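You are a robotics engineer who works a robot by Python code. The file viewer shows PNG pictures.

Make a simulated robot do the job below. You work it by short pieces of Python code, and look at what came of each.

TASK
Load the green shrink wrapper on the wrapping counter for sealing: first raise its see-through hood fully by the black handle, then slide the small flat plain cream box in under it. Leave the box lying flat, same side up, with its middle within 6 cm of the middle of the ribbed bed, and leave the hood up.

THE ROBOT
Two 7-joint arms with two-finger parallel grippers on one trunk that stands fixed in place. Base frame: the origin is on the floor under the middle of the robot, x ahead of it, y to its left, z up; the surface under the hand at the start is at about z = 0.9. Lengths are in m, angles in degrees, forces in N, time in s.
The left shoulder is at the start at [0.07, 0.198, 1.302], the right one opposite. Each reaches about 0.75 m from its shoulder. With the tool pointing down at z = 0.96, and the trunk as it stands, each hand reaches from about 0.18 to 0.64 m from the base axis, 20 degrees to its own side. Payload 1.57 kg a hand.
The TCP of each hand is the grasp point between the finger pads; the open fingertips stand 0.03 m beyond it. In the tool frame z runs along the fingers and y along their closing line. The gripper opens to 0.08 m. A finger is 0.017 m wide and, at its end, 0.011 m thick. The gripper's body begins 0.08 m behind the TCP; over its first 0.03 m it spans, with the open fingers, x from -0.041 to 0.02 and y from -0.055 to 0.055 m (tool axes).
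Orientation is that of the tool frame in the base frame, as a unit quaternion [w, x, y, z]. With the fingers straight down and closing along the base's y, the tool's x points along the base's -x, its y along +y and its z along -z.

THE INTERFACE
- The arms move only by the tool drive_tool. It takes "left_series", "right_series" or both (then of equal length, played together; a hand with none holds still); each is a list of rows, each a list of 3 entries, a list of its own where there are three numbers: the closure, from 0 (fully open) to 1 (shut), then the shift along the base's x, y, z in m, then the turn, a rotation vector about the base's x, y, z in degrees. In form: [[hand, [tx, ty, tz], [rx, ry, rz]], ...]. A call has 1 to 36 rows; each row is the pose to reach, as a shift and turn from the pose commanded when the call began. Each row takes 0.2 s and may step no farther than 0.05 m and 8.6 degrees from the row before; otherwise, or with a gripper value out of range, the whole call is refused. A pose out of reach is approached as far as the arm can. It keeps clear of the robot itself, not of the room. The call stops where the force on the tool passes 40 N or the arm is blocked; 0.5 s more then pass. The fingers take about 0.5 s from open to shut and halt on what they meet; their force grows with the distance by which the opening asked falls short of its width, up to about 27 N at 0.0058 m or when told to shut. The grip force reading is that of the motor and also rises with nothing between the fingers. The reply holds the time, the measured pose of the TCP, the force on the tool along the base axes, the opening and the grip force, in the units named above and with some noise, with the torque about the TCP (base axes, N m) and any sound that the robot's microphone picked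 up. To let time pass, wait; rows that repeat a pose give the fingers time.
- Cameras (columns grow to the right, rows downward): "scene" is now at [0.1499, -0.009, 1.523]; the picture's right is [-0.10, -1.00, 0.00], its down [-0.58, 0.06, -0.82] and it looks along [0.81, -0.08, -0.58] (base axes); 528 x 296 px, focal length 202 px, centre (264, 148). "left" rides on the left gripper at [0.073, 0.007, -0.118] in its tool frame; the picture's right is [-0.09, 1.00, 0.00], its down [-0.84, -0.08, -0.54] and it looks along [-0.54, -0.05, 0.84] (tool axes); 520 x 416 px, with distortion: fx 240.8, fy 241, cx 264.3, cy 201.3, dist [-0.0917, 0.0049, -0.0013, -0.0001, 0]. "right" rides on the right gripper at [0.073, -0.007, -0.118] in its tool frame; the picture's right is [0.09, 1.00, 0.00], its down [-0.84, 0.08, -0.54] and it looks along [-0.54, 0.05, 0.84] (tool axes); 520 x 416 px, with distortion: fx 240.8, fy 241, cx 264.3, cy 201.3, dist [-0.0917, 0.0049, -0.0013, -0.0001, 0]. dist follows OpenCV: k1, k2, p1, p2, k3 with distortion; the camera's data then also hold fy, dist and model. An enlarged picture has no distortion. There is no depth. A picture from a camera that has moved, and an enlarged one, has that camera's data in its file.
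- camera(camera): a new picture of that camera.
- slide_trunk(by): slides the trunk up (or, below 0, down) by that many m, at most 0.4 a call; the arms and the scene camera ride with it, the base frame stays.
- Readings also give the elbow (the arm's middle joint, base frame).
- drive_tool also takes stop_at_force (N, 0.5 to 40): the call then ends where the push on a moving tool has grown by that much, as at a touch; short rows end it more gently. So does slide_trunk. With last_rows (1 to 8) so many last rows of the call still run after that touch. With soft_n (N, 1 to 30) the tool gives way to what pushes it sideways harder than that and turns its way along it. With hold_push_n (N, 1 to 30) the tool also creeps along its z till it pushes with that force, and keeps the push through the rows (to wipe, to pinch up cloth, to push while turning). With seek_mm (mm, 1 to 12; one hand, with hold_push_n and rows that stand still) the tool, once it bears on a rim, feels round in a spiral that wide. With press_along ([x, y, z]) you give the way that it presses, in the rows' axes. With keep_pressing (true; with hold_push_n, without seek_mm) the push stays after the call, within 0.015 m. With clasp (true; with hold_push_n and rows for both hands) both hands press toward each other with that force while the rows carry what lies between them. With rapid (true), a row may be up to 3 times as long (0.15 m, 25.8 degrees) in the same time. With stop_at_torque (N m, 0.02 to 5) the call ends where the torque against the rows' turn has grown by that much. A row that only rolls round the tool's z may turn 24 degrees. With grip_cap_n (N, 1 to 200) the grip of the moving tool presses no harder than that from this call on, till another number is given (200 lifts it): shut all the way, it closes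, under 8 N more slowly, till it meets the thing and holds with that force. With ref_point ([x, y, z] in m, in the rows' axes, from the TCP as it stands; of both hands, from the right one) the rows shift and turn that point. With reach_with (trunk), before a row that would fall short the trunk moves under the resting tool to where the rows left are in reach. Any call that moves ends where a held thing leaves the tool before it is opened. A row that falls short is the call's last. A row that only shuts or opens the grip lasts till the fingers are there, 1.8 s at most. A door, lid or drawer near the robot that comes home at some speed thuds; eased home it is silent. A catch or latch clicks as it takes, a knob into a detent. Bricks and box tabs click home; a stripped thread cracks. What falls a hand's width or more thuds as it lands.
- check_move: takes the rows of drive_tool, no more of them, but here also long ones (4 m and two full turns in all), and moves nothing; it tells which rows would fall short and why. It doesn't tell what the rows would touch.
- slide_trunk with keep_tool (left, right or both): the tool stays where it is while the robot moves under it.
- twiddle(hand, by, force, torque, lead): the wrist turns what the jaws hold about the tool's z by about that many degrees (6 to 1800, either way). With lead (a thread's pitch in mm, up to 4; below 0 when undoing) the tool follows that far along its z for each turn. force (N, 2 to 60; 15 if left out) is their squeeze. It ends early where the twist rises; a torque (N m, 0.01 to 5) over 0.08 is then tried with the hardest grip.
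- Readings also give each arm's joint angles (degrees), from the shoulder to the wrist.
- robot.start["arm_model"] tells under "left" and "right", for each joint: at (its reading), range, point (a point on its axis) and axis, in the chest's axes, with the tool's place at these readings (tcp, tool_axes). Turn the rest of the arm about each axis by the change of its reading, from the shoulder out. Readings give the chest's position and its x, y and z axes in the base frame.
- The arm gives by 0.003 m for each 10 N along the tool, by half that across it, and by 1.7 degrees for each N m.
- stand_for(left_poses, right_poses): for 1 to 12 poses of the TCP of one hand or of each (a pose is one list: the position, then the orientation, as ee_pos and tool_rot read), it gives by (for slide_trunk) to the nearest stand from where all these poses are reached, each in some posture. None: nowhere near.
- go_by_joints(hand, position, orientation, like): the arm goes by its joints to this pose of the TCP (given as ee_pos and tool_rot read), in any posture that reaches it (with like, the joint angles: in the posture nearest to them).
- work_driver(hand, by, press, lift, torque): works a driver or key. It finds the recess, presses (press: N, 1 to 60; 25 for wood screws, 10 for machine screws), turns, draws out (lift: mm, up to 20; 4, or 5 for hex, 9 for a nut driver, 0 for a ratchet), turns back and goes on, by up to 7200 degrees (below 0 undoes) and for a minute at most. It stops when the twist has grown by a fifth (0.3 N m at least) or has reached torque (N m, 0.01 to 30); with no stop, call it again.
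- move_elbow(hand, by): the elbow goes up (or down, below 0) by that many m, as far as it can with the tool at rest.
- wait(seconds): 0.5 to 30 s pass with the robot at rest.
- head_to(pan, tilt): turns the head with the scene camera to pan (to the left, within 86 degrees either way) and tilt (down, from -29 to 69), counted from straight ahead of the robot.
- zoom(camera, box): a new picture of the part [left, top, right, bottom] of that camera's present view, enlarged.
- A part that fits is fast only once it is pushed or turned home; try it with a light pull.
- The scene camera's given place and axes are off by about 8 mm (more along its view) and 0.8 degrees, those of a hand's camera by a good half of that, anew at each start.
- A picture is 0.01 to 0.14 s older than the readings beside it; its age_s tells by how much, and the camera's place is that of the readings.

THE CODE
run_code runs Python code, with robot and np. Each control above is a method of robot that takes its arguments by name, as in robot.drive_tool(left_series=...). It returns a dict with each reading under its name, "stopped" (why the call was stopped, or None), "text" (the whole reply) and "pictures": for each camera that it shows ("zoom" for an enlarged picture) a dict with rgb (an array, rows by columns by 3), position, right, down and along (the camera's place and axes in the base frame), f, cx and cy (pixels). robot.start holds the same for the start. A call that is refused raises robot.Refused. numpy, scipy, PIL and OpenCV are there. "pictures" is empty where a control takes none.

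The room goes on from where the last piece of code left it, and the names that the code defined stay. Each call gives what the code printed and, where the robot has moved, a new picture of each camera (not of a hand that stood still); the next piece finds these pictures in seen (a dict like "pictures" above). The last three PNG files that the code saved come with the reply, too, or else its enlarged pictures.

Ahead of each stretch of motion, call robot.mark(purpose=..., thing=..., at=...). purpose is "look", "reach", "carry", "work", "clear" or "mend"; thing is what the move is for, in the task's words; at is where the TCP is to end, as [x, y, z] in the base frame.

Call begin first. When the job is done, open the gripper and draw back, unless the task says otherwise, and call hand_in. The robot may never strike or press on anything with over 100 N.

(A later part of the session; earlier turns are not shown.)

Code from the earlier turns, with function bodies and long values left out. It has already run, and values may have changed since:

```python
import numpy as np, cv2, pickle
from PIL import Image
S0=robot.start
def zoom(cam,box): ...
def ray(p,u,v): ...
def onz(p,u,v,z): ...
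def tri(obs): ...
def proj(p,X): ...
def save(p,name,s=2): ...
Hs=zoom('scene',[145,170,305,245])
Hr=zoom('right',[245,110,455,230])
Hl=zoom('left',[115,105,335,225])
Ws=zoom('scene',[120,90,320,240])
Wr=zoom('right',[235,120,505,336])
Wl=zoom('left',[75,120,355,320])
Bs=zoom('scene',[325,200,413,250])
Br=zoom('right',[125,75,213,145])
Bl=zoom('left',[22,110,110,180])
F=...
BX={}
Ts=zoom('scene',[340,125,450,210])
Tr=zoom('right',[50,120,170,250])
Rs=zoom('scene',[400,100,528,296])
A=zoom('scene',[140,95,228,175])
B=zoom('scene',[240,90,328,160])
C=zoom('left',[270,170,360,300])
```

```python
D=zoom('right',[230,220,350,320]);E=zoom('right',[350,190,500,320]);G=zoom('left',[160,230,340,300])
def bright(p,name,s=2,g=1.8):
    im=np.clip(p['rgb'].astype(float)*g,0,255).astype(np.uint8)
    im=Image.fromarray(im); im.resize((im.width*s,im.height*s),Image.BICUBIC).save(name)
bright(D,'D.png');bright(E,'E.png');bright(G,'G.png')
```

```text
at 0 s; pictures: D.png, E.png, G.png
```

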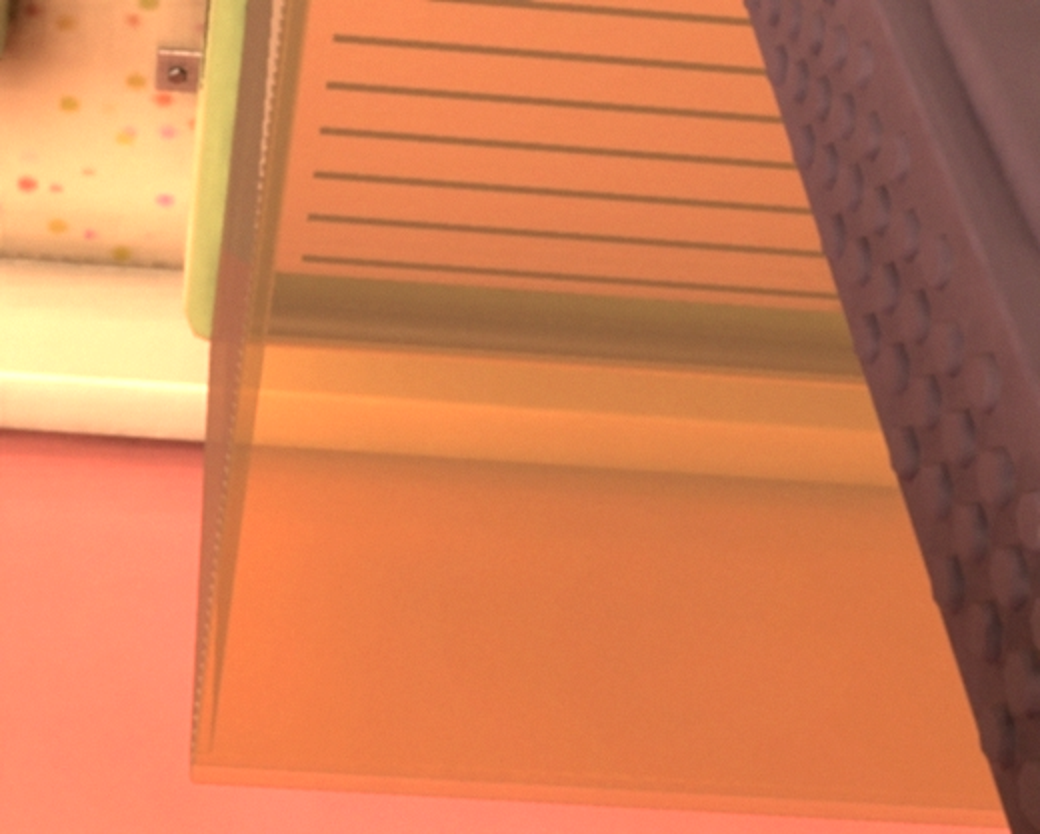

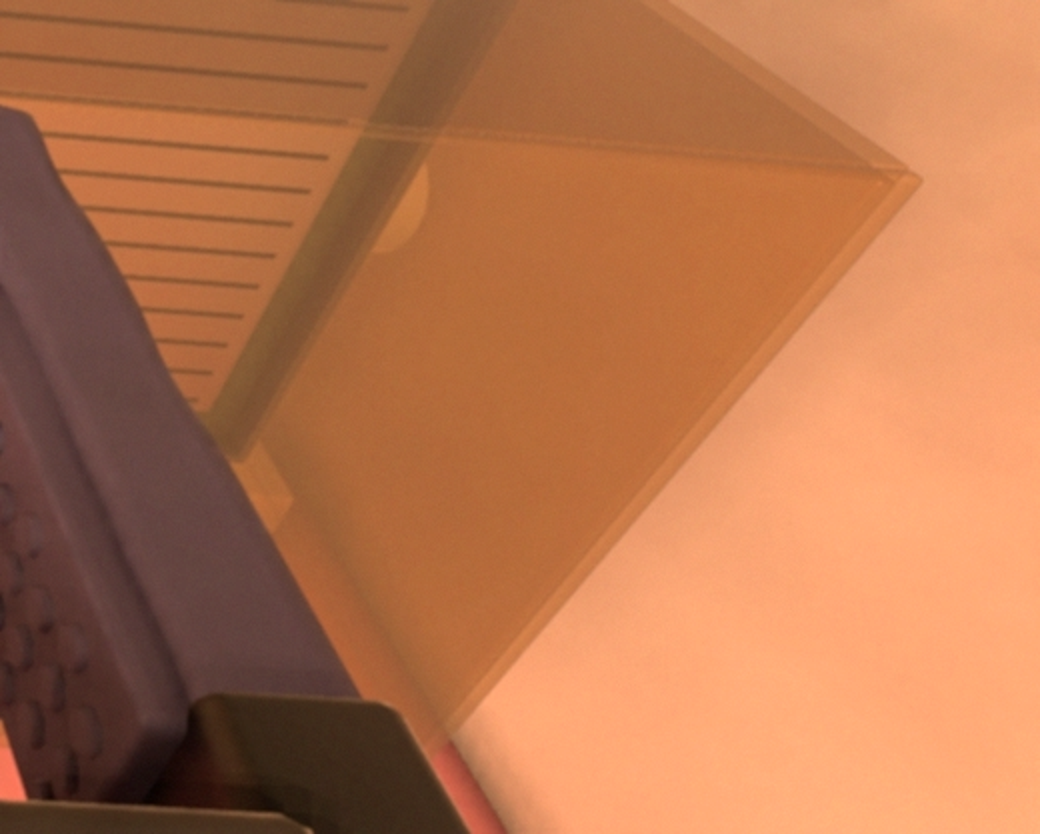

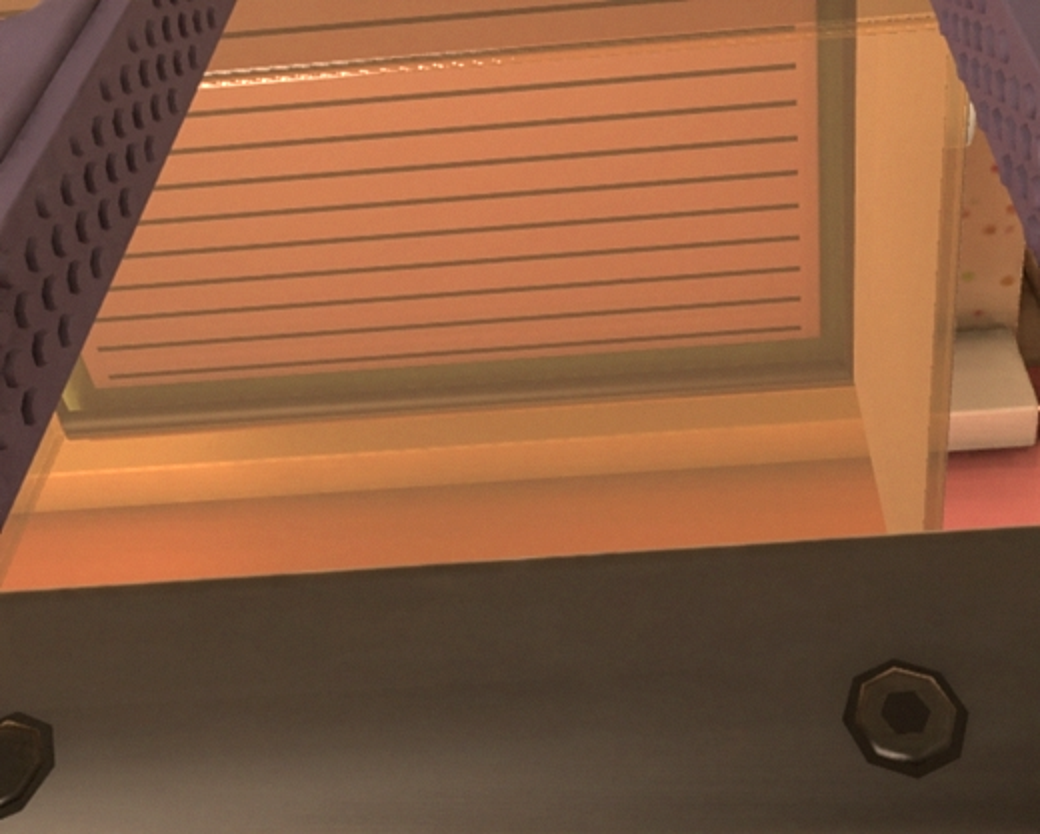

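```python
print('splash foot',onz(D,50,131,0.898),onz(C,320,254,0.898))
o,d=ray(D,50,188); xb=onz(D,50,131,0.898)[0]; top=o+d*(xb-o[0])/d[0]; print('splash top',top, 'wall',onz(D,50,217,top[2]))
P0=S0['pictures']
print('counter front',onz(P0['left'],350,59,0.898),onz(P0['left'],200,72,0.898),onz(P0['right'],200,55,0.898))
print('wall corner',tri([(A,125,73),(E,229,370)]))
from scipy.spatial.transform import Rotation as Rot
from scipy.optimize import least_squares
AM=S0['arm_model']
def fk(hand,q,chest=np.array([0.0033,-0.0004,1.3013]),allp=False):
    m=AM[hand];R=np.eye(3);t=np.zeros(3);pts=[]
    for i in range(7):
        p=np.array(m['point'][i]);a=np.array(m['axis'][i]);a=a/np.linalg.norm(a)
        pts.append(R@p+t+chest)
        Ri=Rot.from_rotvec(a*np.radians(q[i]-m['at'][i])).as_matrix()
        t=R@(p-Ri@p)+t;R=R@Ri
    P=R@np.array(m['tcp'])+t+chest
    RT=R@np.array(m['tool_axes']).T
    return (P,RT,pts) if allp else (P,RT)
for h in('left','right'):
    P,RT,pts=fk(h,AM[h]['at'],allp=True);print(P,[p.round(3) for p in pts])
    P,RT,pts=fk(h,[0]*7,allp=True);print('zero',P,RT,[p.round(3) for p in pts])
def frame(az,pitch,roll):
    # tool z at azimuth az, pitch below horizontal; roll 0: camera (tool x) below, 180: above
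    a,p=np.radians([az,pitch]);z=np.array([np.cos(p)*np.cos(a),np.cos(p)*np.sin(a),-np.sin(p)])
    y=np.array([-np.sin(a),np.cos(a),0]);x=np.cross(y,z)
    return np.stack([x,y,z],1)@Rot.from_rotvec([0,0,np.radians(roll)]).as_matrix()
def quat(R):
    x,y,z,w=Rot.from_matrix(R).as_quat();return [w,x,y,z]
def RofQ(q): return Rot.from_quat([q[1],q[2],q[3],q[0]]).as_matrix()
def ik(hand,P,R,q0,dz=0,w=1e-4):
    rg=np.array(AM[hand]['range']);ch=np.array([0.0033,-0.0004,1.3013+dz])
    def res(q):
        p,r=fk(hand,q,ch)
        return np.r_[(p-P),0.2*Rot.from_matrix(r@R.T).as_rotvec(),w*np.radians(q-q0)*10]
    s=least_squares(res,np.clip(q0,rg[:,0]+1e-3,rg[:,1]-1e-3),bounds=(rg[:,0],rg[:,1]))
    return s.x,np.linalg.norm(s.fun[:6])
print(frame(0,90,0))
```

```text
splash foot [ 1.0124 -0.1925  0.898 ] [1.0114 0.3989 0.898 ]
splash top [ 1.0124 -0.1865  0.9649] wall [ 1.049  -0.1853  0.9649]
counter front [0.3965 0.3983 0.898 ] [0.3932 0.0415 0.898 ] [ 0.3925 -0.3052  0.898 ]
wall corner (array([1.0828, 0.4655, 1.0881]), [0.0036, 0.0036])
[0.4334 0.1914 1.4182] [array([0.07 , 0.133, 1.302]), array([0.07 , 0.198, 1.302]), array([0.104, 0.237, 1.356]), array([0.198, 0.307, 1.488]), array([0.266, 0.27 , 1.545]), array([0.433, 0.191, 1.628]), array([0.433, 0.191, 1.573])]
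zero [0.0719 0.2553 0.5569] [[-1.      0.0002  0.0027]
 [ 0.0002  1.      0.0001]
 [-0.0027  0.0001 -1.    ]] [array([0.07 , 0.133, 1.302]), array([0.07 , 0.198, 1.302]), array([0.07 , 0.198, 1.227]), array([0.098, 0.198, 1.052]), array([0.071, 0.198, 0.961]), array([0.071, 0.255, 0.767]), array([0.071, 0.255, 0.712])]
[ 0.4436 -0.151   1.4183] [array([ 0.07 , -0.134,  1.302]), array([ 0.07 , -0.199,  1.302]), array([ 0.11 , -0.231,  1.356]), array([ 0.216, -0.282,  1.489]), array([ 0.282, -0.241,  1.545]), array([ 0.443, -0.151,  1.628]), array([ 0.443, -0.151,  1.573])]
zero [ 0.0719 -0.2563  0.5568] [[-1.     -0.      0.0028]
 [-0.      1.      0.0001]
 [-0.0028  0.     -1.    ]] [array([ 0.07 , -0.134,  1.302]), array([ 0.07 , -0.199,  1.302]), array([ 0.07 , -0.199,  1.227]), array([ 0.098, -0.199,  1.052]), array([ 0.071, -0.199,  0.961]), array([ 0.071, -0.256,  0.767]), array([ 0.072, -0.256,  0.712])]
[[-1.  0.  0.]
 [ 0.  1.  0.]
 [-0.  0. -1.]]
at 0 s; pictures: none, as the robot has not moved
```

```python
from scipy.spatial.transform import Slerp
HINGE=np.array([0.893,1.04]);BAR=np.array([0.5315,1.086])
def bar(th,y=0.1):
    d=BAR-HINGE;c,s=np.cos(np.radians(th)),np.sin(np.radians(th))
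    return np.array([HINGE[0]+c*d[0]+s*d[1],y,HINGE[1]-s*d[0]+c*d[1]])
print([bar(t) for t in (0,30,55,60,70)])
def follow(hand,poses,q0,dz=0,every=1):
    q=np.array(q0,float)
    for i,(P,R) in enumerate(poses):
        q,e=ik(hand,P,R,q,dz)
        if i%every==0 or i==len(poses)-1:
            pts=fk(hand,q,np.array([0.0033,-0.0004,1.3013+dz]),True)[2]
            print(i,P.round(3),q.round(0),'err %.4f'%e,'elbow',pts[3].round(2))
    return q
def lerp(P0,R0,P1,R1,n):
    sl=Slerp([0,1],Rot.from_matrix([R0,R1]))
    return [(P0+(P1-P0)*t,sl(t).as_matrix()) for t in np.linspace(0,1,n+1)[1:]]
PL=np.array(S0['left_ee_pos']);RL=RofQ(S0['left_tool_rot'])
for roll in (90,-90):
    Rg=frame(0,0,roll);print('roll',roll,'cam dir',Rg[:,0])
    ps=lerp(PL,RL,np.array([0.46,0.1,1.086]),Rg,20)+[(bar(t),Rg) for t in range(0,66,5)]
    follow('left',ps,AM['left']['at'],every=3)
```

```text
[array([0.5315, 0.1   , 1.086 ]), array([0.6029, 0.1   , 1.2606]), array([0.7233, 0.1   , 1.3625]), array([0.7521, 0.1   , 1.3761]), array([0.8126, 0.1   , 1.3954])]
roll 90 cam dir [ 0.  1. -0.]
0 [0.439 0.188 1.4  ] [ 148.   34. -111.   82.  130. -111.   42.] err 0.0000 elbow [0.2  0.31 1.49]
3 [0.442 0.174 1.35 ] [ 150.   39. -113.  106.  118.  -99.   43.] err 0.0000 elbow [0.18 0.34 1.48]
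6 [0.445 0.16  1.301] [ 150.   42. -118.  126.  101.  -89.   48.] err 0.0000 elbow [0.18 0.35 1.47]
9 [0.449 0.146 1.251] [ 147.   40. -127.  141.   77.  -84.   56.] err 0.0000 elbow [0.2  0.34 1.47]
12 [0.452 0.132 1.202] [  84.   47.  -98.  144.   20. -112.   38.] err 0.0000 elbow [0.26 0.36 1.28]
15 [0.456 0.119 1.152] [  82.   46. -120.  138.  -10. -104.   36.] err 0.0000 elbow [0.26 0.36 1.26]
18 [0.459 0.105 1.103] [  79.   42. -135.  124.  -32.  -99.   39.] err 0.0000 elbow [0.26 0.35 1.25]
21 [0.537 0.1   1.117] [  85.   40. -133.  111.  -30.  -84.   40.] err 0.0000 elbow [0.27 0.34 1.27]
24 [0.569 0.1   1.207] [  97.   44. -127.  117.  -19.  -76.   32.] err 0.0000 elbow [0.27 0.36 1.31]
27 [0.623 0.1   1.285] [ 105.   42. -120.  109.   -7.  -65.   25.] err 0.0000 elbow [0.27 0.35 1.34]
30 [0.696 0.1   1.346] [ 108.   33. -117.   88.    4.  -51.   20.] err 0.0000 elbow [0.29 0.31 1.36]
33 [0.782 0.1   1.387] [ 105.   14. -117.   49.   14.  -31.   14.] err 0.0000 elbow [0.31 0.23 1.36]
roll -90 cam dir [ 0. -1. -0.]
0 [0.439 0.188 1.4  ] [ 149.   37. -111.   82.  133. -108.   49.] err 0.0000 elbow [0.19 0.33 1.48]
3 [0.442 0.174 1.35 ] [ 152.   52. -115.  107.  127.  -87.   65.] err 0.0000 elbow [0.16 0.38 1.45]
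6 [0.445 0.16  1.301] [ 154.   67. -121.  130.  110.  -68.   85.] err 0.0000 elbow [0.14 0.42 1.4 ]
9 [0.449 0.146 1.251] [  33.   21.  -10.  144.   41. -115.   83.] err 0.0020 elbow [0.22 0.28 1.12]
12 [0.452 0.132 1.202] [  9. -23. -13. 144.  -8. -98.  51.] err 0.0117 elbow [0.13 0.09 1.08]
15 [0.456 0.119 1.152] [-20.   1. -25. 144. -17. -51.  85.] err 0.0001 elbow [0.01 0.19 1.06]
18 [0.459 0.105 1.103] [-35. -23. -23. 127. -31. -11.  86.] err 0.0000 elbow [-0.04  0.09  1.1 ]
21 [0.537 0.1   1.117] [ -9.  -3. -21. 105. -74. -21. 156.] err 0.0000 elbow [0.06 0.17 1.05]
24 [0.569 0.1   1.207] [  8.   1. -28. 112. -46. -40. 133.] err 0.0000 elbow [0.13 0.19 1.06]
27 [0.623 0.1   1.285] [ 28.  -1. -27. 103. -32. -50. 125.] err 0.0000 elbow [0.21 0.18 1.09]
30 [0.696 0.1   1.346] [ 49.  -4. -24.  82. -25. -48. 124.] err 0.0000 elbow [0.28 0.17 1.16]
33 [0.782 0.1   1.387] [ 75.  -8. -24.  39. -25. -31. 134.] err 0.0000 elbow [0.31 0.15 1.26]
at 0 s; pictures: none, as the robot has not moved
```

```python
def rows_from(P0,R0,poses,grips):
    if np.isscalar(grips): grips=[grips]*len(poses)
    return [[float(g),[float(v) for v in (P-P0)],[float(v) for v in np.degrees(Rot.from_matrix(R@R0.T).as_rotvec())]] for (P,R),g in zip(poses,grips)]
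def steps(P0,R0,poses):
    L=[(P0,R0)]+list(poses)
    return max(np.linalg.norm(b[0]-a[0]) for a,b in zip(L,L[1:])),max(np.degrees(Rot.from_matrix(b[1]@a[1].T).magnitude()) for a,b in zip(L,L[1:]))
def sm(t): t=np.clip(t,0,1);return t*t*(3-2*t)
PIT=12
Rg=frame(0,PIT,90);G0=bar(0,0.09)
PRE=G0-0.075*Rg[:,2]
def left_path(n=22):
    sl=Slerp([0,1],Rot.from_matrix([RL,Rg]));out=[]
    for t in np.linspace(0,1,n+1)[1:]:
        s=1-(1-t)**1.7
        P=PL+(PRE-PL)*s+np.array([0.02,0,0])*np.sin(np.pi*s)
        out.append((P,sl(t).as_matrix()))
    return out
lp=left_path();print(steps(PL,RL,lp))
q=follow('left',lp,AM['left']['at'],every=2)
print(robot.check_move(left_series=rows_from(PL,RL,lp,0.3))['text'])
full=lp+[(G0,Rg)]+[(bar(t,0.09),frame(0,PIT+t/5,90)) for t in range(5,66,5)]
print(robot.check_move(left_series=rows_from(PL,RL,full,0.3))['text'])
BC=np.mean([BX[k] for k in('near','left','far','right')],0);print(BC)
rng=np.random.default_rng(0)
def sols(hand,P,R,dz=0,n=25):
    rg=np.array(AM[hand]['range']);out=[]
    for i in range(n):
        q,e=ik(hand,P,R,rng.uniform(rg[:,0],rg[:,1]),dz)
        if e<1e-3: out.append(q)
    for q in sorted(out,key=lambda q:(q[5]>0,q[2])):
        print(q.round(0),fk(hand,q,np.array([0.0033,-0.0004,1.3013+dz]),True)[2][3].round(2))
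print('grasp');sols('right',np.array([0.515,-0.369,0.926]),frame(-59,35,180),-0.1)
print('place');sols('right',np.array([0.71,0.06,1.058]),frame(20,35,180),-0.1)
```

```text
(np.float64(0.02596236791708747), np.float64(5.151417572899609))
0 [0.444 0.185 1.393] [ 147.   33. -111.   81.  130. -110.   42.] err 0.0000 elbow [0.2  0.31 1.48]
2 [0.455 0.17  1.347] [ 146.   36. -113.   96.  123. -100.   42.] err 0.0000 elbow [0.2  0.32 1.48]
4 [0.463 0.156 1.305] [ 145.   37. -115.  108.  114.  -92.   44.] err 0.0000 elbow [0.2  0.33 1.47]
6 [0.467 0.144 1.266] [ 143.   37. -119.  119.  103.  -85.   47.] err 0.0000 elbow [0.21 0.33 1.47]
8 [0.469 0.132 1.23 ] [ 142.   36. -124.  128.   90.  -79.   51.] err 0.0000 elbow [0.22 0.32 1.46]
10 [0.468 0.122 1.199] [ 139.   33. -129.  135.   75.  -77.   57.] err 0.0000 elbow [0.23 0.32 1.46]
12 [0.466 0.112 1.171] [ 136.   29. -136.  139.   60.  -77.   63.] err 0.0000 elbow [0.24 0.3  1.45]
14 [0.464 0.105 1.147] [ 132.   24. -142.  141.   44.  -79.   68.] err 0.0000 elbow [0.26 0.28 1.44]
16 [0.461 0.098 1.127] [ 124.   22. -147.  141.   29.  -86.   69.] err 0.0000 elbow [0.28 0.28 1.42]
18 [0.46  0.093 1.112] [ 111.   28. -147.  138.   10.  -94.   59.] err 0.0000 elbow [0.29 0.3  1.36]
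20 [0.458 0.091 1.103] [ 100.   33. -147.  134.   -8.  -96.   49.] err 0.0000 elbow [0.29 0.32 1.32]
21 [0.458 0.09  1.102] [  97.   36. -147.  132.  -16.  -95.   44.] err 0.0000 elbow [0.28 0.33 1.31]
every row is in reach
left hand would fall short: row 36 (row 36: the arm is stretched; short by 0.011 m and 0.0 degrees; the last pose is in reach with the trunk moved by 0.05 m; with reach_with the robot looks for a place from which the rows are in reach)
[ 0.5216 -0.3799  0.9353]
grasp
[ 29.  47. -52. 100.  -3. -95. -79.] [ 0.17 -0.37  1.05]
[ 17.  33. -32.  97. -18. -92. -94.] [ 0.16 -0.32  1.  ]
[-63. 147.  14. 110.  47. -69. -27.] [ 0.27 -0.33  1.28]
[ 113.   37. -147.   90. -126.   71.  127.] [ 0.27 -0.34  1.26]
[  54.   57.  -65.   97. -164.   93.   96.] [ 0.2  -0.39  1.12]
[ 16.  33. -11. 104. 164.  92.  65.] [ 0.16 -0.33  1.  ]
[ 13. -17.  23. 110. 131.  66.  29.] [ 0.15 -0.14  0.97]
[ -66.  147.   29.   90. -123.   68.  129.] [ 0.28 -0.32  1.27]
[ -66.  146.   30.   90. -124.   69.  128.] [ 0.28 -0.33  1.27]
place
[ 110.   -7. -147.   60.   71.  -16.  -94.] [ 0.31 -0.15  1.26]
[  77.    1.  -80.   55.   37.  -46. -133.] [ 0.32 -0.18  1.15]
[  90.   -0.  -94.   31. -103.   35.   20.] [ 0.32 -0.17  1.2 ]
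[  88.    0.  -86.   32. -111.   37.   20.] [ 0.32 -0.17  1.19]
[  83.   -0.  -70.   33. -125.   41.   17.] [ 0.32 -0.17  1.18]
[  67.   -9.  -23.   41. -164.   51.    3.] [ 0.31 -0.15  1.13]
[  67.   -9.  -23.   41. -164.   51.    3.] [ 0.31 -0.15  1.13]
at 0 s; pictures: scene
```

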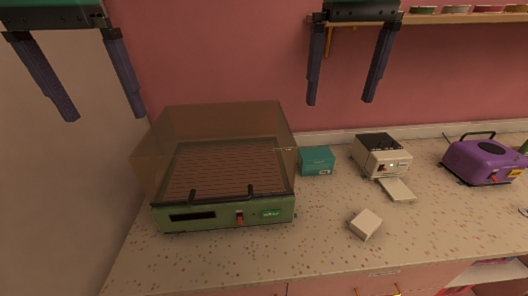

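```python
def show(r,hand):
    print('stopped:',r['stopped'],'t',r['time_s'])
    print(r['text'])
robot.mark(purpose='reach',thing='black handle of the hood',at=[float(v) for v in G0])
r=robot.drive_tool(left_series=rows_from(PL,RL,lp,[0.35*min(1,(i+1)/10) for i in range(len(lp))]))
show(r,'left')
CL=(lp[-1][0].copy(),lp[-1][1].copy())
```

```text
stopped: None t 5.5
time_s: 5.5
left_ee_pos: [0.4562, 0.0892, 1.1014]
left_tool_rot: [0.445, 0.551, 0.549, 0.443]
left_contact_force: [-0.7, -0.3, 0.8]
left_ft_torque: [0.04, 0.0, 0.04]
left_gripper_width: 0.0516
left_grip_force: 0.1
left_joint angles: [95.2, 36.6, -145.4, 132.2, -17.6, -95.3, 42.1]
left_elbow: [0.284, 0.3344, 1.2982]
right_ee_pos: [0.4462, -0.1495, 1.4168]
right_tool_rot: [0.0, 0.0, 1.0, 0.0]
right_contact_force: [0.2, -0.2, 0.4]
right_ft_torque: [0.01, -0.02, 0.02]
right_gripper_width: 0.0799
right_grip_force: 0.0
right_joint angles: [143.5, 25.3, -105.0, 69.1, 132.9, -115.1, 47.2]
right_elbow: [0.2174, -0.2775, 1.488]
left joints allow a turn about the tool's z of: [210.0, -220.0]
trunk travel left (down, up): [-0.875, 0.065]
chest position: [0.0032, -0.0004, 1.3018]
chest axes: [[1.0, 0.0, -0.0024], [0.0, 1.0, -0.0002], [0.0024, 0.0002, 1.0]]
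head pan, tilt: [-5.5, 35.2]
at 6 s; pictures: scene, left
```

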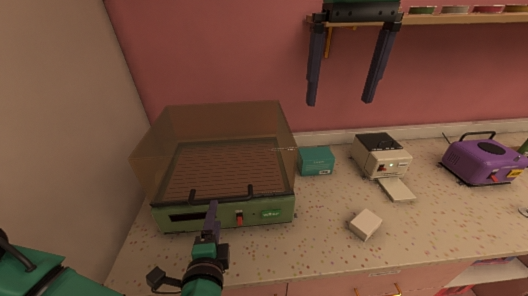

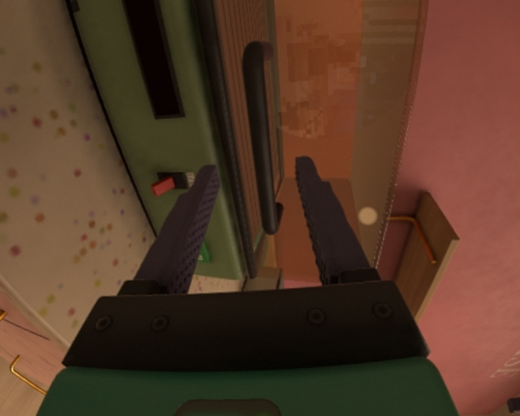

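```python
def overlay(p,pts,name,s=2,g=1.5):
    im=np.clip(p['rgb'].astype(float)*g,0,255).astype(np.uint8)
    im=cv2.resize(im,None,fx=s,fy=s,interpolation=cv2.INTER_CUBIC)
    for u,v in proj(p,np.array(pts)):
        cv2.circle(im,(int(round((u+.5)*s-.5)),int(round((v+.5)*s-.5))),3,(0,255,255),-1)
    Image.fromarray(im).save(name)
H2=zoom('left',[150,25,400,245])
pts=[[0.5315,y,1.086] for y in np.linspace(-0.005,0.152,9)]+[[0.5725,-0.0083,1.0915],[0.5725,0.1524,1.0913],[0.5405,0.0317,0.9596],[0.573,-0.141,1.042]]
overlay(H2,pts,'H2.png')
```

```text
at 6 s; pictures: H2.png
```

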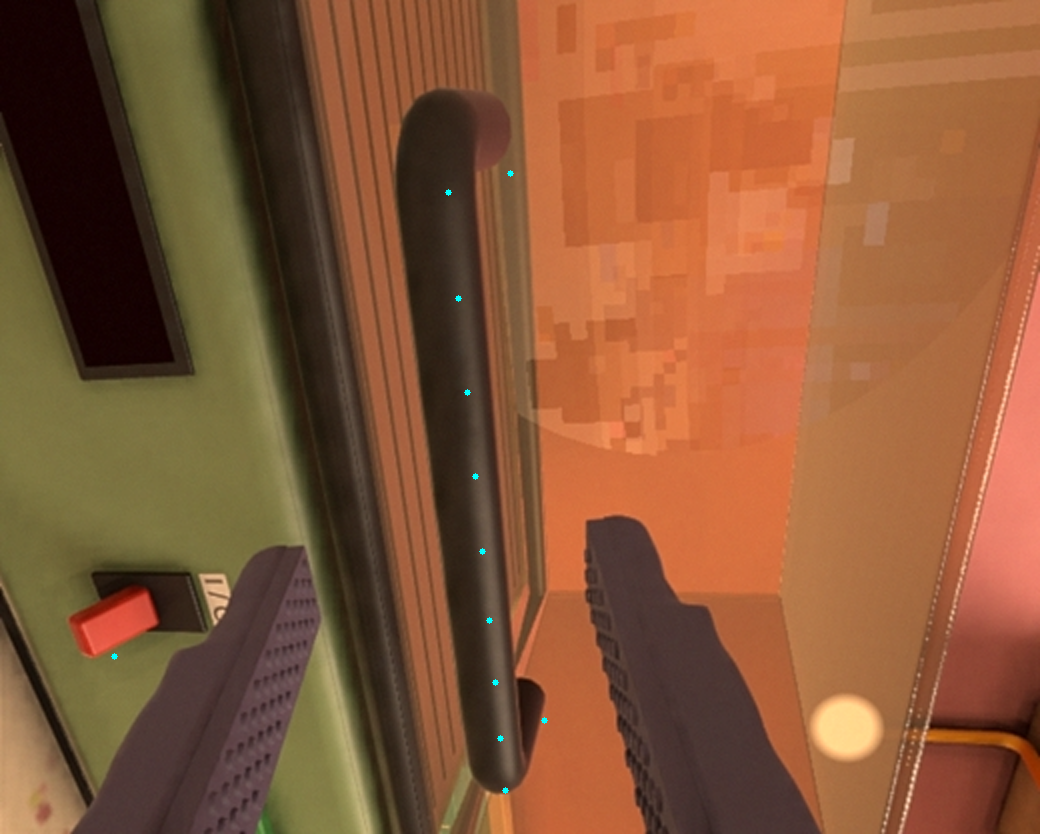

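```python
OBS={ # name: list of (camname,pic,u,v) in 2x pixels
'hR_att':[('s',Hs,694,153),('r',Hr,385,433),('l',Hl,300,476),('l',H2,529,700)],
'hL_att':[('s',Hs,317,184),('r',Hr,737,466),('l',Hl,652,441),('l',H2,488,131)],
'hR_c':[('s',Hs,693,232),('r',Hr,412,345),('l',Hl,285,385),('l',H2,497,766)],
'hL_c':[('s',Hs,305,262),('r',Hr,770,378),('l',Hl,640,352),('l',H2,437,140)],
'sw':[('s',Hs,626,405),('r',Hr,417,277),('l',Hl,433,304),('l',H2,82,640)],
'dispTR':[('s',Hs,461,317),('l',H2,192,375)],
'dispBR':[('s',Hs,471,365),('l',H2,81,379)],
'red':[('s',Hs,557,549),('r',Hr,471,192),('l',Hl,508,209)],
'purple':[('s',Hs,503,497),('r',Hr,503,248),('l',Hl,564,256)],
'red2':[('s',Hs,802,550),('r',Hr,270,146),('l',Hl,302,205)],
'bedBR':[('s',Ws,738,206),('r',Wr,86,481),('l',Wl,400,549)],
'bedBL':[('s',Ws,381,229),('l',Wl,848,517)],
'bedFR':[('r',Wr,127,183),('l',Wl,283,257)],'bedFL':[('r',Wr,660,228),('l',Wl,845,208)],
'topBR':[('s',B,484,81),('r',D,191,780)],
'topFL':[('s',A,110,471),('r',E,922,179)],
'topFR':[('s',B,646,482),('l',Wl,63,395)],
}
for k,v in {'near':((512,417),(609,223),(495,288)),'left':((310,261),(778,489),(699,454)),'far':((490,95),(451,666),(541,630)),'right':((690,235),(272,419),(336,477)),
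'nearB':((474,498),(664,197),(600,252)),'leftB':((277,342),(817,455),(790,412))}.items():
    OBS[k]=[(c,p,*uv) for c,p,uv in zip('srl',(Bs,Br,Bl),v)]
def corr(p,e):
    Rm=np.stack([p['right'],p['down'],p['along']],1);q=dict(p)
    q['position']=np.array(p['position'])+Rm@e[:3]
    R2=Rm@Rot.from_rotvec(e[3:]).as_matrix()
    q['right'],q['down'],q['along']=R2.T;return q
def bundle(OBS):
    names=list(OBS);X0=[tri([(p,u/2,v/2) for c,p,u,v in OBS[k]])[0] for k in names]
    sig={'s':np.r_[.005,.005,.008,[np.radians(.5)]*3],'r':np.r_[[.003]*3,[np.radians(.3)]*3],'l':np.r_[[.003]*3,[np.radians(.3)]*3]}
    def res(x):
        Ec={c:x[6*i:6*i+6] for i,c in enumerate('srl')};out=[Ec[c]/sig[c] for c in 'srl']
        for i,k in enumerate(names):
            X=x[18+3*i:21+3*i]
            for c,p,u,v in OBS[k]:
                o,d=ray(corr(p,Ec[c]),(u+.5)/2-.5,(v+.5)/2-.5);w=X-o
                out.append((w-d*(w@d))/0.001)
        return np.concatenate(out)
    s=least_squares(res,np.r_[np.zeros(18),np.ravel(X0)],loss='soft_l1')
    return {c:s.x[6*i:6*i+6] for i,c in enumerate('srl')},{k:s.x[18+3*i:21+3*i] for i,k in enumerate(names)},s.cost
EC,PT,c=bundle(OBS);print(c,EC)
for k in PT:print(k,PT[k])
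```

```text
20.29316619355337 {'s': array([-0.0054,  0.002 ,  0.0101, -0.0018, -0.0009,  0.0148]), 'r': array([ 0.0042, -0.0007,  0.003 ,  0.0022,  0.0076, -0.0034]), 'l': array([0.0041, 0.0042, 0.0004, 0.0055, 0.0013, 0.0065])}
hR_att [ 0.5701 -0.0022  1.0917]
hL_att [0.5699 0.1579 1.0922]
hR_c [0.5301 0.0012 1.0875]
hL_c [0.5297 0.157  1.0896]
sw [0.5383 0.038  0.9595]
dispTR [0.5619 0.1098 1.0056]
dispBR [0.5611 0.1104 0.9708]
red [0.506  0.0758 0.9007]
purple [0.5348 0.1028 0.9013]
red2 [ 0.4929 -0.0396  0.8999]
bedBR [ 0.8672 -0.1137  1.036 ]
bedBL [0.8697 0.2653 1.035 ]
bedFR [ 0.5914 -0.1109  1.0327]
bedFL [0.5923 0.2675 1.0314]
topBR [ 0.8863 -0.1334  1.2166]
topFL [0.5757 0.2893 1.2138]
topFR [ 0.5722 -0.1313  1.2138]
near [ 0.4715 -0.3469  0.9381]
left [ 0.5211 -0.3159  0.9387]
far [ 0.5677 -0.3923  0.938 ]
right [ 0.5175 -0.4234  0.9376]
nearB [ 0.4716 -0.3473  0.8991]
leftB [ 0.5223 -0.3171  0.8985]
at 6 s; pictures: none, as the robot has not moved
```

```python
Pm=np.array(r['left_ee_pos']);Rm=RofQ(r['left_tool_rot']);w=r['left_gripper_width']
for name,p in(('nom',H2),('corr',corr(H2,EC['l']))):
    print(name,[ (proj(p,Pm+Rm@np.array([x,s*w/2,0.03]))[0]*2+.5).round(0) for x in(0.006,-0.006) for s in(-1,1)])
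    for u,v in((440,300),(457,450),(474,600)):
        o,d=ray(p,u/2,v/2);print(o+d*(0.5305-o[0])/d[0])
```

```text
nom [array([335., 563.]), array([605., 540.]), array([346., 618.]), array([606., 596.])]
[0.5305 0.1322 1.0824]
[0.5305 0.0996 1.0827]
[0.5305 0.06   1.0829]
corr [array([311., 546.]), array([582., 521.]), array([323., 602.]), array([583., 579.])]
[0.5305 0.129  1.0871]
[0.5305 0.0964 1.0872]
[0.5305 0.0567 1.0873]
at 6 s; pictures: none, as the robot has not moved
```

```python
HINGE=np.array([0.888,1.040]);BAR=np.array([0.530,1.0878]);YH=0.088;OFF=0.004
def hpose(th):
    R=frame(0,PIT+th/6,90);return bar(th,YH)-OFF*R[:,2],R
def move(hand,poses,grips,**kw):
    global CL,CR
    P0,R0=CL if hand=='left' else CR
    r=robot.drive_tool(**{hand+'_series':rows_from(P0,R0,poses,grips)},**kw)
    new=(poses[-1][0].copy(),poses[-1][1].copy()) if not r['stopped'] else (np.array(r[hand+'_ee_pos']),RofQ(r[hand+'_tool_rot']))
    if hand=='left':CL=new
    else:CR=new
    print('stopped:',r['stopped'],'| target',poses[-1][0])
    print('\n'.join(l for l in r['text'].split('\n') if not l.startswith(('right' if hand=='left' else 'left','chest axes','head'))))
    return r
Pg,Rg=hpose(0)
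ps=[(CL[0]+(Pg-CL[0])*t,Rg) for t in (0.3,0.6,0.85,1,1)]
r=move('left',ps,[0.35,0.4,0.45,0.5,1.0],grip_cap_n=15)
```

```text
stopped: None | target [0.5261 0.088  1.0886]
time_s: 8.0
left_ee_pos: [0.5254, 0.0874, 1.0904]
left_tool_rot: [0.447, 0.55, 0.548, 0.445]
left_contact_force: [1.8, 0.1, 4.5]
left_ft_torque: [-0.02, 0.02, -0.02]
left_gripper_width: 0.0158
left_grip_force: 13.2
left_joint angles: [85.3, 40.3, -130.7, 117.4, -19.3, -81.0, 34.9]
left_elbow: [0.2707, 0.3416, 1.2649]
left joints allow a turn about the tool's z of: [220.0, -220.0]
trunk travel left (down, up): [-0.875, 0.065]
chest position: [0.0033, -0.0006, 1.3004]
at 8 s; pictures: scene, left
```

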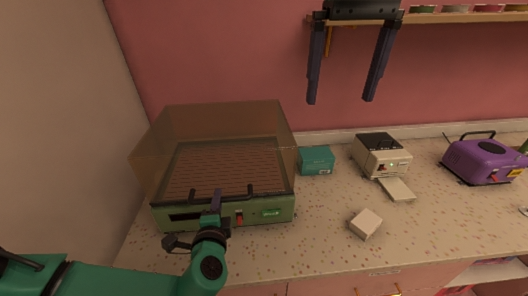

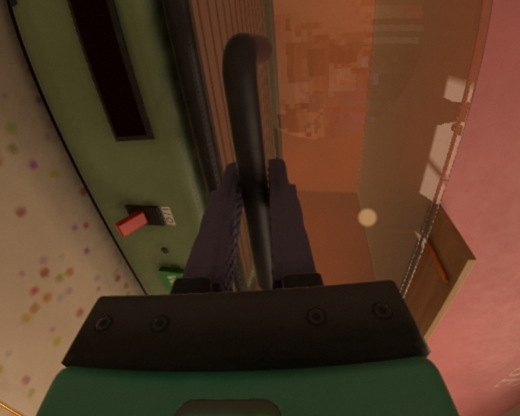

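```python
BAR=np.array([0.530,1.089])
robot.mark(purpose='work',thing='see-through hood, by its black handle',at=[float(v) for v in hpose(60)[0]])
ths=[1,3,6,9.5,13,16.5,20,23.5,26.5,28]
r=move('left',[hpose(t) for t in ths],1.0)
```

```text
stopped: None | target [0.5911 0.088  1.2525]
time_s: 10.5
left_ee_pos: [0.5851, 0.0876, 1.2522]
left_tool_rot: [0.423, 0.57, 0.567, 0.419]
left_contact_force: [-7.5, 0.8, -4.9]
left_ft_torque: [0.04, 0.18, 0.02]
left_gripper_width: 0.0158
left_grip_force: 13.5
left_joint angles: [103.2, 44.5, -111.5, 120.2, 15.0, -70.1, 10.4]
left_elbow: [0.2617, 0.3542, 1.3328]
left joints allow a turn about the tool's z of: [210.0, -240.0]
trunk travel left (down, up): [-0.875, 0.065]
chest position: [0.0014, 0.0006, 1.2979]
at 10 s; pictures: scene, left
```

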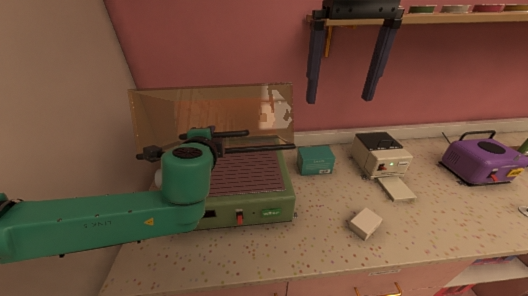

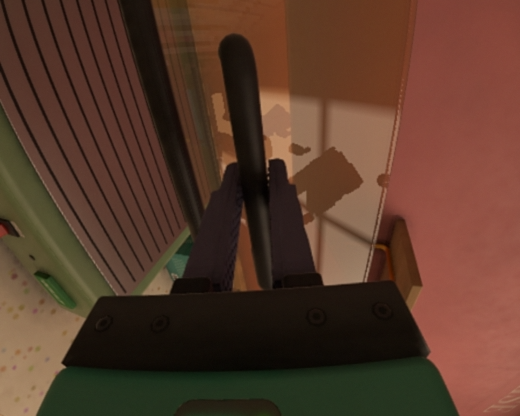

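```python
def rot_h(X,th,H=None):
    H=HINGE if H is None else H
    d=np.array([X[0],X[2]])-H;c,s=np.cos(np.radians(th)),np.sin(np.radians(th))
    return np.array([H[0]+c*d[0]+s*d[1],X[1],H[1]-s*d[0]+c*d[1]])
hoodpts=[PT['topFR'],PT['topBR'],PT['topFL'],np.array([0.570,-0.134,1.041]),PT['hR_c'],PT['hR_att']]
S1=zoom('scene',[120,60,330,200]);R1=zoom('right',[200,150,520,416])
overlay(corr(S1,EC['s']),[rot_h(X,27.5) for X in hoodpts],'S1.png')
overlay(corr(R1,EC['r']),[rot_h(X,27.5) for X in hoodpts],'R1.png')
```

```text
at 10 s; pictures: S1.png, R1.png
```

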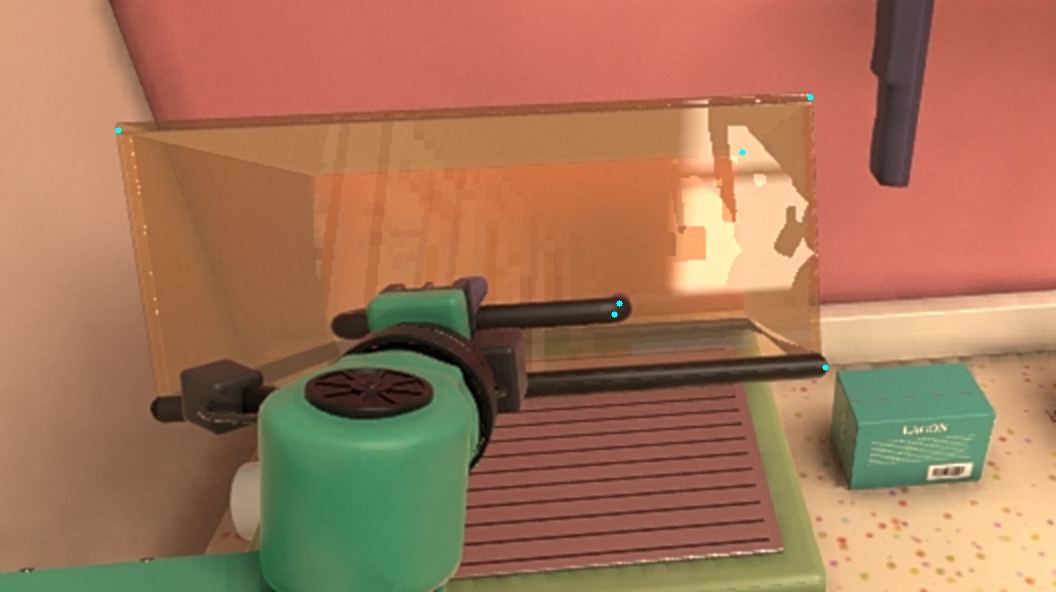

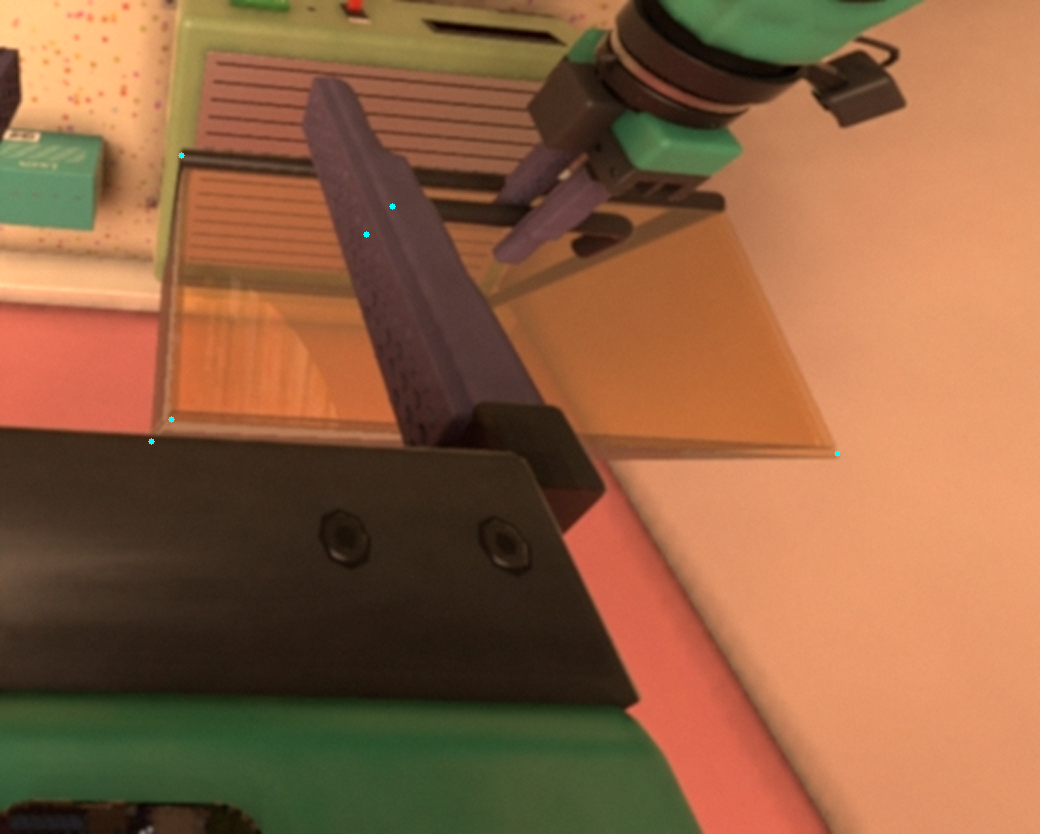

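```python
HINGE=np.array([0.888,1.044])
def hpose(th):
    p=PIT+min(th,42)/6-max(0,th-54)*0.8
    R=frame(0,p,90);return bar(th,YH)-OFF*R[:,2],R
ths1=[30,33,36.5,40];ths2=list(np.arange(42,68.1,2))
print(robot.check_move(left_series=rows_from(*CL,[hpose(t) for t in ths1+ths2],1.0))['text'])
r=move('left',[hpose(t) for t in ths1],1.0)
if not r['stopped'] and np.linalg.norm(r['left_contact_force'])<16:
    r=move('left',[hpose(t) for t in ths2 if t<=66],1.0,stop_at_force=9)
    P=np.array(r['left_ee_pos'])+OFF*RofQ(r['left_tool_rot'])[:,2]
    print('angle',np.degrees(np.arctan2(P[2]-HINGE[1],HINGE[0]-P[0])-np.arctan2(BAR[1]-HINGE[1],HINGE[0]-BAR[0])),np.hypot(P[2]-HINGE[1],HINGE[0]-P[0]))
```

```text
every row is in reach
stopped: None | target [0.6389 0.088  1.3099]
time_s: 11.7
left_ee_pos: [0.6357, 0.0859, 1.3093]
left_tool_rot: [0.41, 0.578, 0.575, 0.409]
left_contact_force: [-4.3, 1.6, -4.6]
left_ft_torque: [0.03, 0.18, 0.03]
left_gripper_width: 0.0158
left_grip_force: 13.3
left_joint angles: [108.4, 38.7, -105.6, 107.1, 30.1, -64.2, -0.7]
left_elbow: [0.2711, 0.335, 1.362]
left joints allow a turn about the tool's z of: [200.0, -240.0]
trunk travel left (down, up): [-0.875, 0.065]
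chest position: [0.0023, 0.0001, 1.2986]
stopped: stopped in row 3 (left hand): the force on the tool changed by as much as was asked; the commanded pose now lies on the row's line, as far along as the tool got | target [0.7796 0.088  1.39  ]
time_s: 13.5
left_ee_pos: [0.6515, 0.0881, 1.3237]
left_tool_rot: [0.41, 0.58, 0.575, 0.408]
left_contact_force: [-3.7, 0.9, -5.2]
left_ft_torque: [-0.07, 0.09, -0.11]
left_gripper_width: 0.0158
left_grip_force: 13.7
left_joint angles: [108.9, 36.2, -104.2, 101.6, 33.1, -62.2, -3.9]
left_elbow: [0.2793, 0.3251, 1.3617]
left joints allow a turn about the tool's z of: [190.0, -240.0]
trunk travel left (down, up): [-0.872, 0.068]
chest position: [0.0022, 0.0013, 1.3001]
stopped in row 3 (left hand): the force on the tool changed by as much as was asked; the commanded pose now lies on the row's line, as far along as the tool got
angle 42.93904008495482 0.3628400707299874
at 14 s; pictures: scene, left
```

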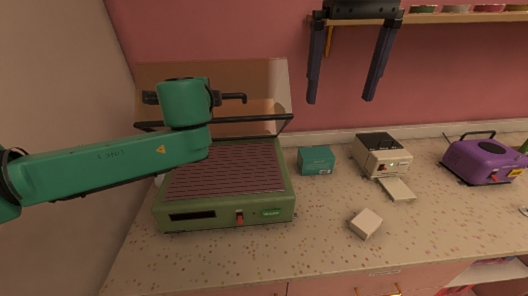

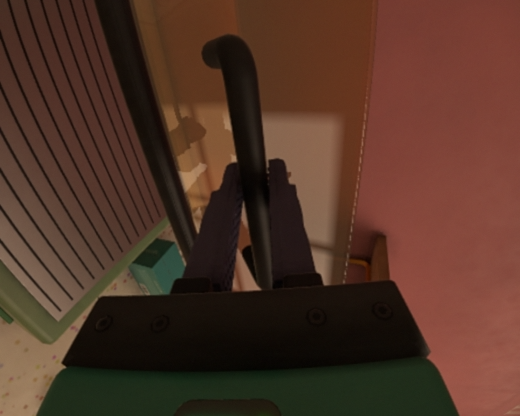

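```python
S1=zoom('scene',[120,40,330,180]);R1=zoom('right',[200,150,520,416])
overlay(corr(S1,EC['s']),[rot_h(X,43) for X in hoodpts],'S1.png')
overlay(corr(R1,EC['r']),[rot_h(X,43) for X in hoodpts],'R1.png')
```

```text
at 14 s; pictures: S1.png, R1.png
```

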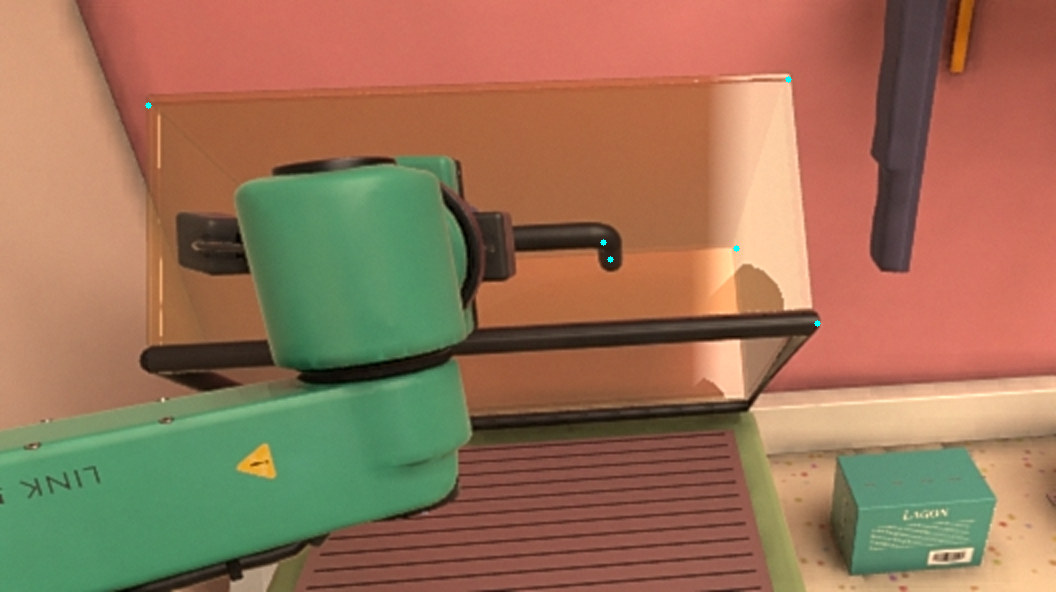

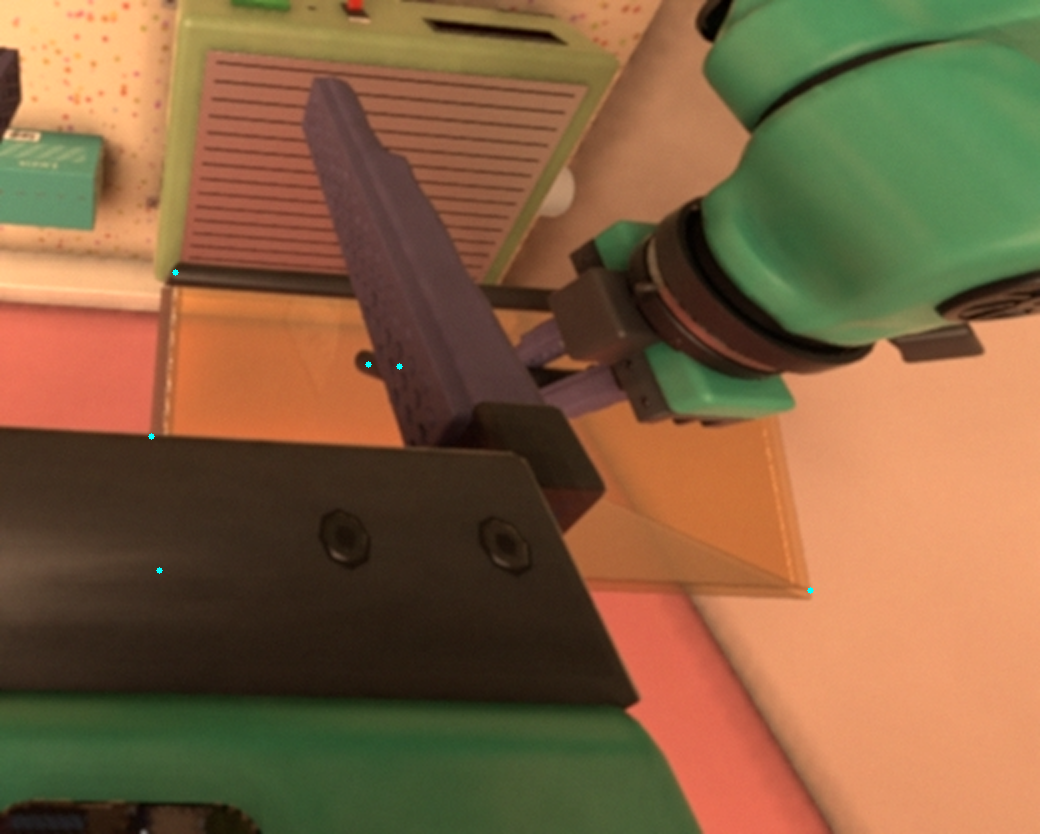

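```python
def ang(r):
    P=np.array(r['left_ee_pos'])+OFF*RofQ(r['left_tool_rot'])[:,2]
    return np.degrees(np.arctan2(P[2]-HINGE[1],HINGE[0]-P[0])-np.arctan2(BAR[1]-HINGE[1],HINGE[0]-BAR[0])),np.hypot(P[2]-HINGE[1],HINGE[0]-P[0])
CL=hpose(ang(r)[0])
r=move('left',[hpose(t) for t in [43.5,44,44.5,45,45.5,46,47,48,50,52,54,56,58,60,62,64]],1.0,stop_at_force=14)
print(ang(r))
```

```text
stopped: stopped in row 3 (left hand): the force on the tool changed by as much as was asked; the commanded pose now lies on the row's line, as far along as the tool got | target [0.7676 0.088  1.3863]
time_s: 14.7
left_ee_pos: [0.6516, 0.0881, 1.3237]
left_tool_rot: [0.408, 0.579, 0.577, 0.407]
left_contact_force: [-5.0, 0.3, -3.7]
left_ft_torque: [-0.04, -0.02, 0.0]
left_gripper_width: 0.0158
left_grip_force: 13.7
left_joint angles: [108.7, 36.3, -103.9, 101.4, 33.5, -62.1, -4.3]
left_elbow: [0.2776, 0.3222, 1.3631]
left joints allow a turn about the tool's z of: [190.0, -240.0]
trunk travel left (down, up): [-0.872, 0.068]
chest position: [0.0016, 0.0, 1.2982]
stopped in row 3 (left hand): the force on the tool changed by as much as was asked; the commanded pose now lies on the row's line, as far along as the tool got
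(np.float64(42.94884175747699), np.float64(0.3627671900689484))
at 15 s; pictures: scene
```

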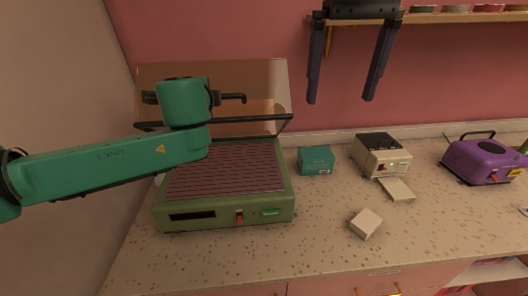

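```python
robot.mark(purpose='clear',thing='black handle of the hood',at=[0.44,0.17,1.36])
CL=(np.array(r['left_ee_pos']),RofQ(r['left_tool_rot']))
Pp=CL[0]-np.array([0.001,0,0.001])
r=move('left',[(Pp,CL[1])]*2,[0.5,0.5])
S1=zoom('scene',[120,40,330,180])
overlay(corr(S1,EC['s']),[rot_h(X,43) for X in hoodpts],'S1.png')
```

```text
stopped: None | target [0.6506 0.0881 1.3227]
time_s: 15.6
left_ee_pos: [0.6512, 0.087, 1.3236]
left_tool_rot: [0.411, 0.578, 0.575, 0.408]
left_contact_force: [0.1, 1.1, -0.4]
left_ft_torque: [0.01, 0.01, -0.02]
left_gripper_width: 0.0397
left_grip_force: 0.0
left_joint angles: [108.4, 36.5, -104.0, 101.9, 32.3, -62.2, -3.6]
left_elbow: [0.2795, 0.3239, 1.3611]
left joints allow a turn about the tool's z of: [190.0, -240.0]
trunk travel left (down, up): [-0.872, 0.068]
chest position: [0.0028, -0.0004, 1.2983]
at 16 s; pictures: scene, left, S1.png
```

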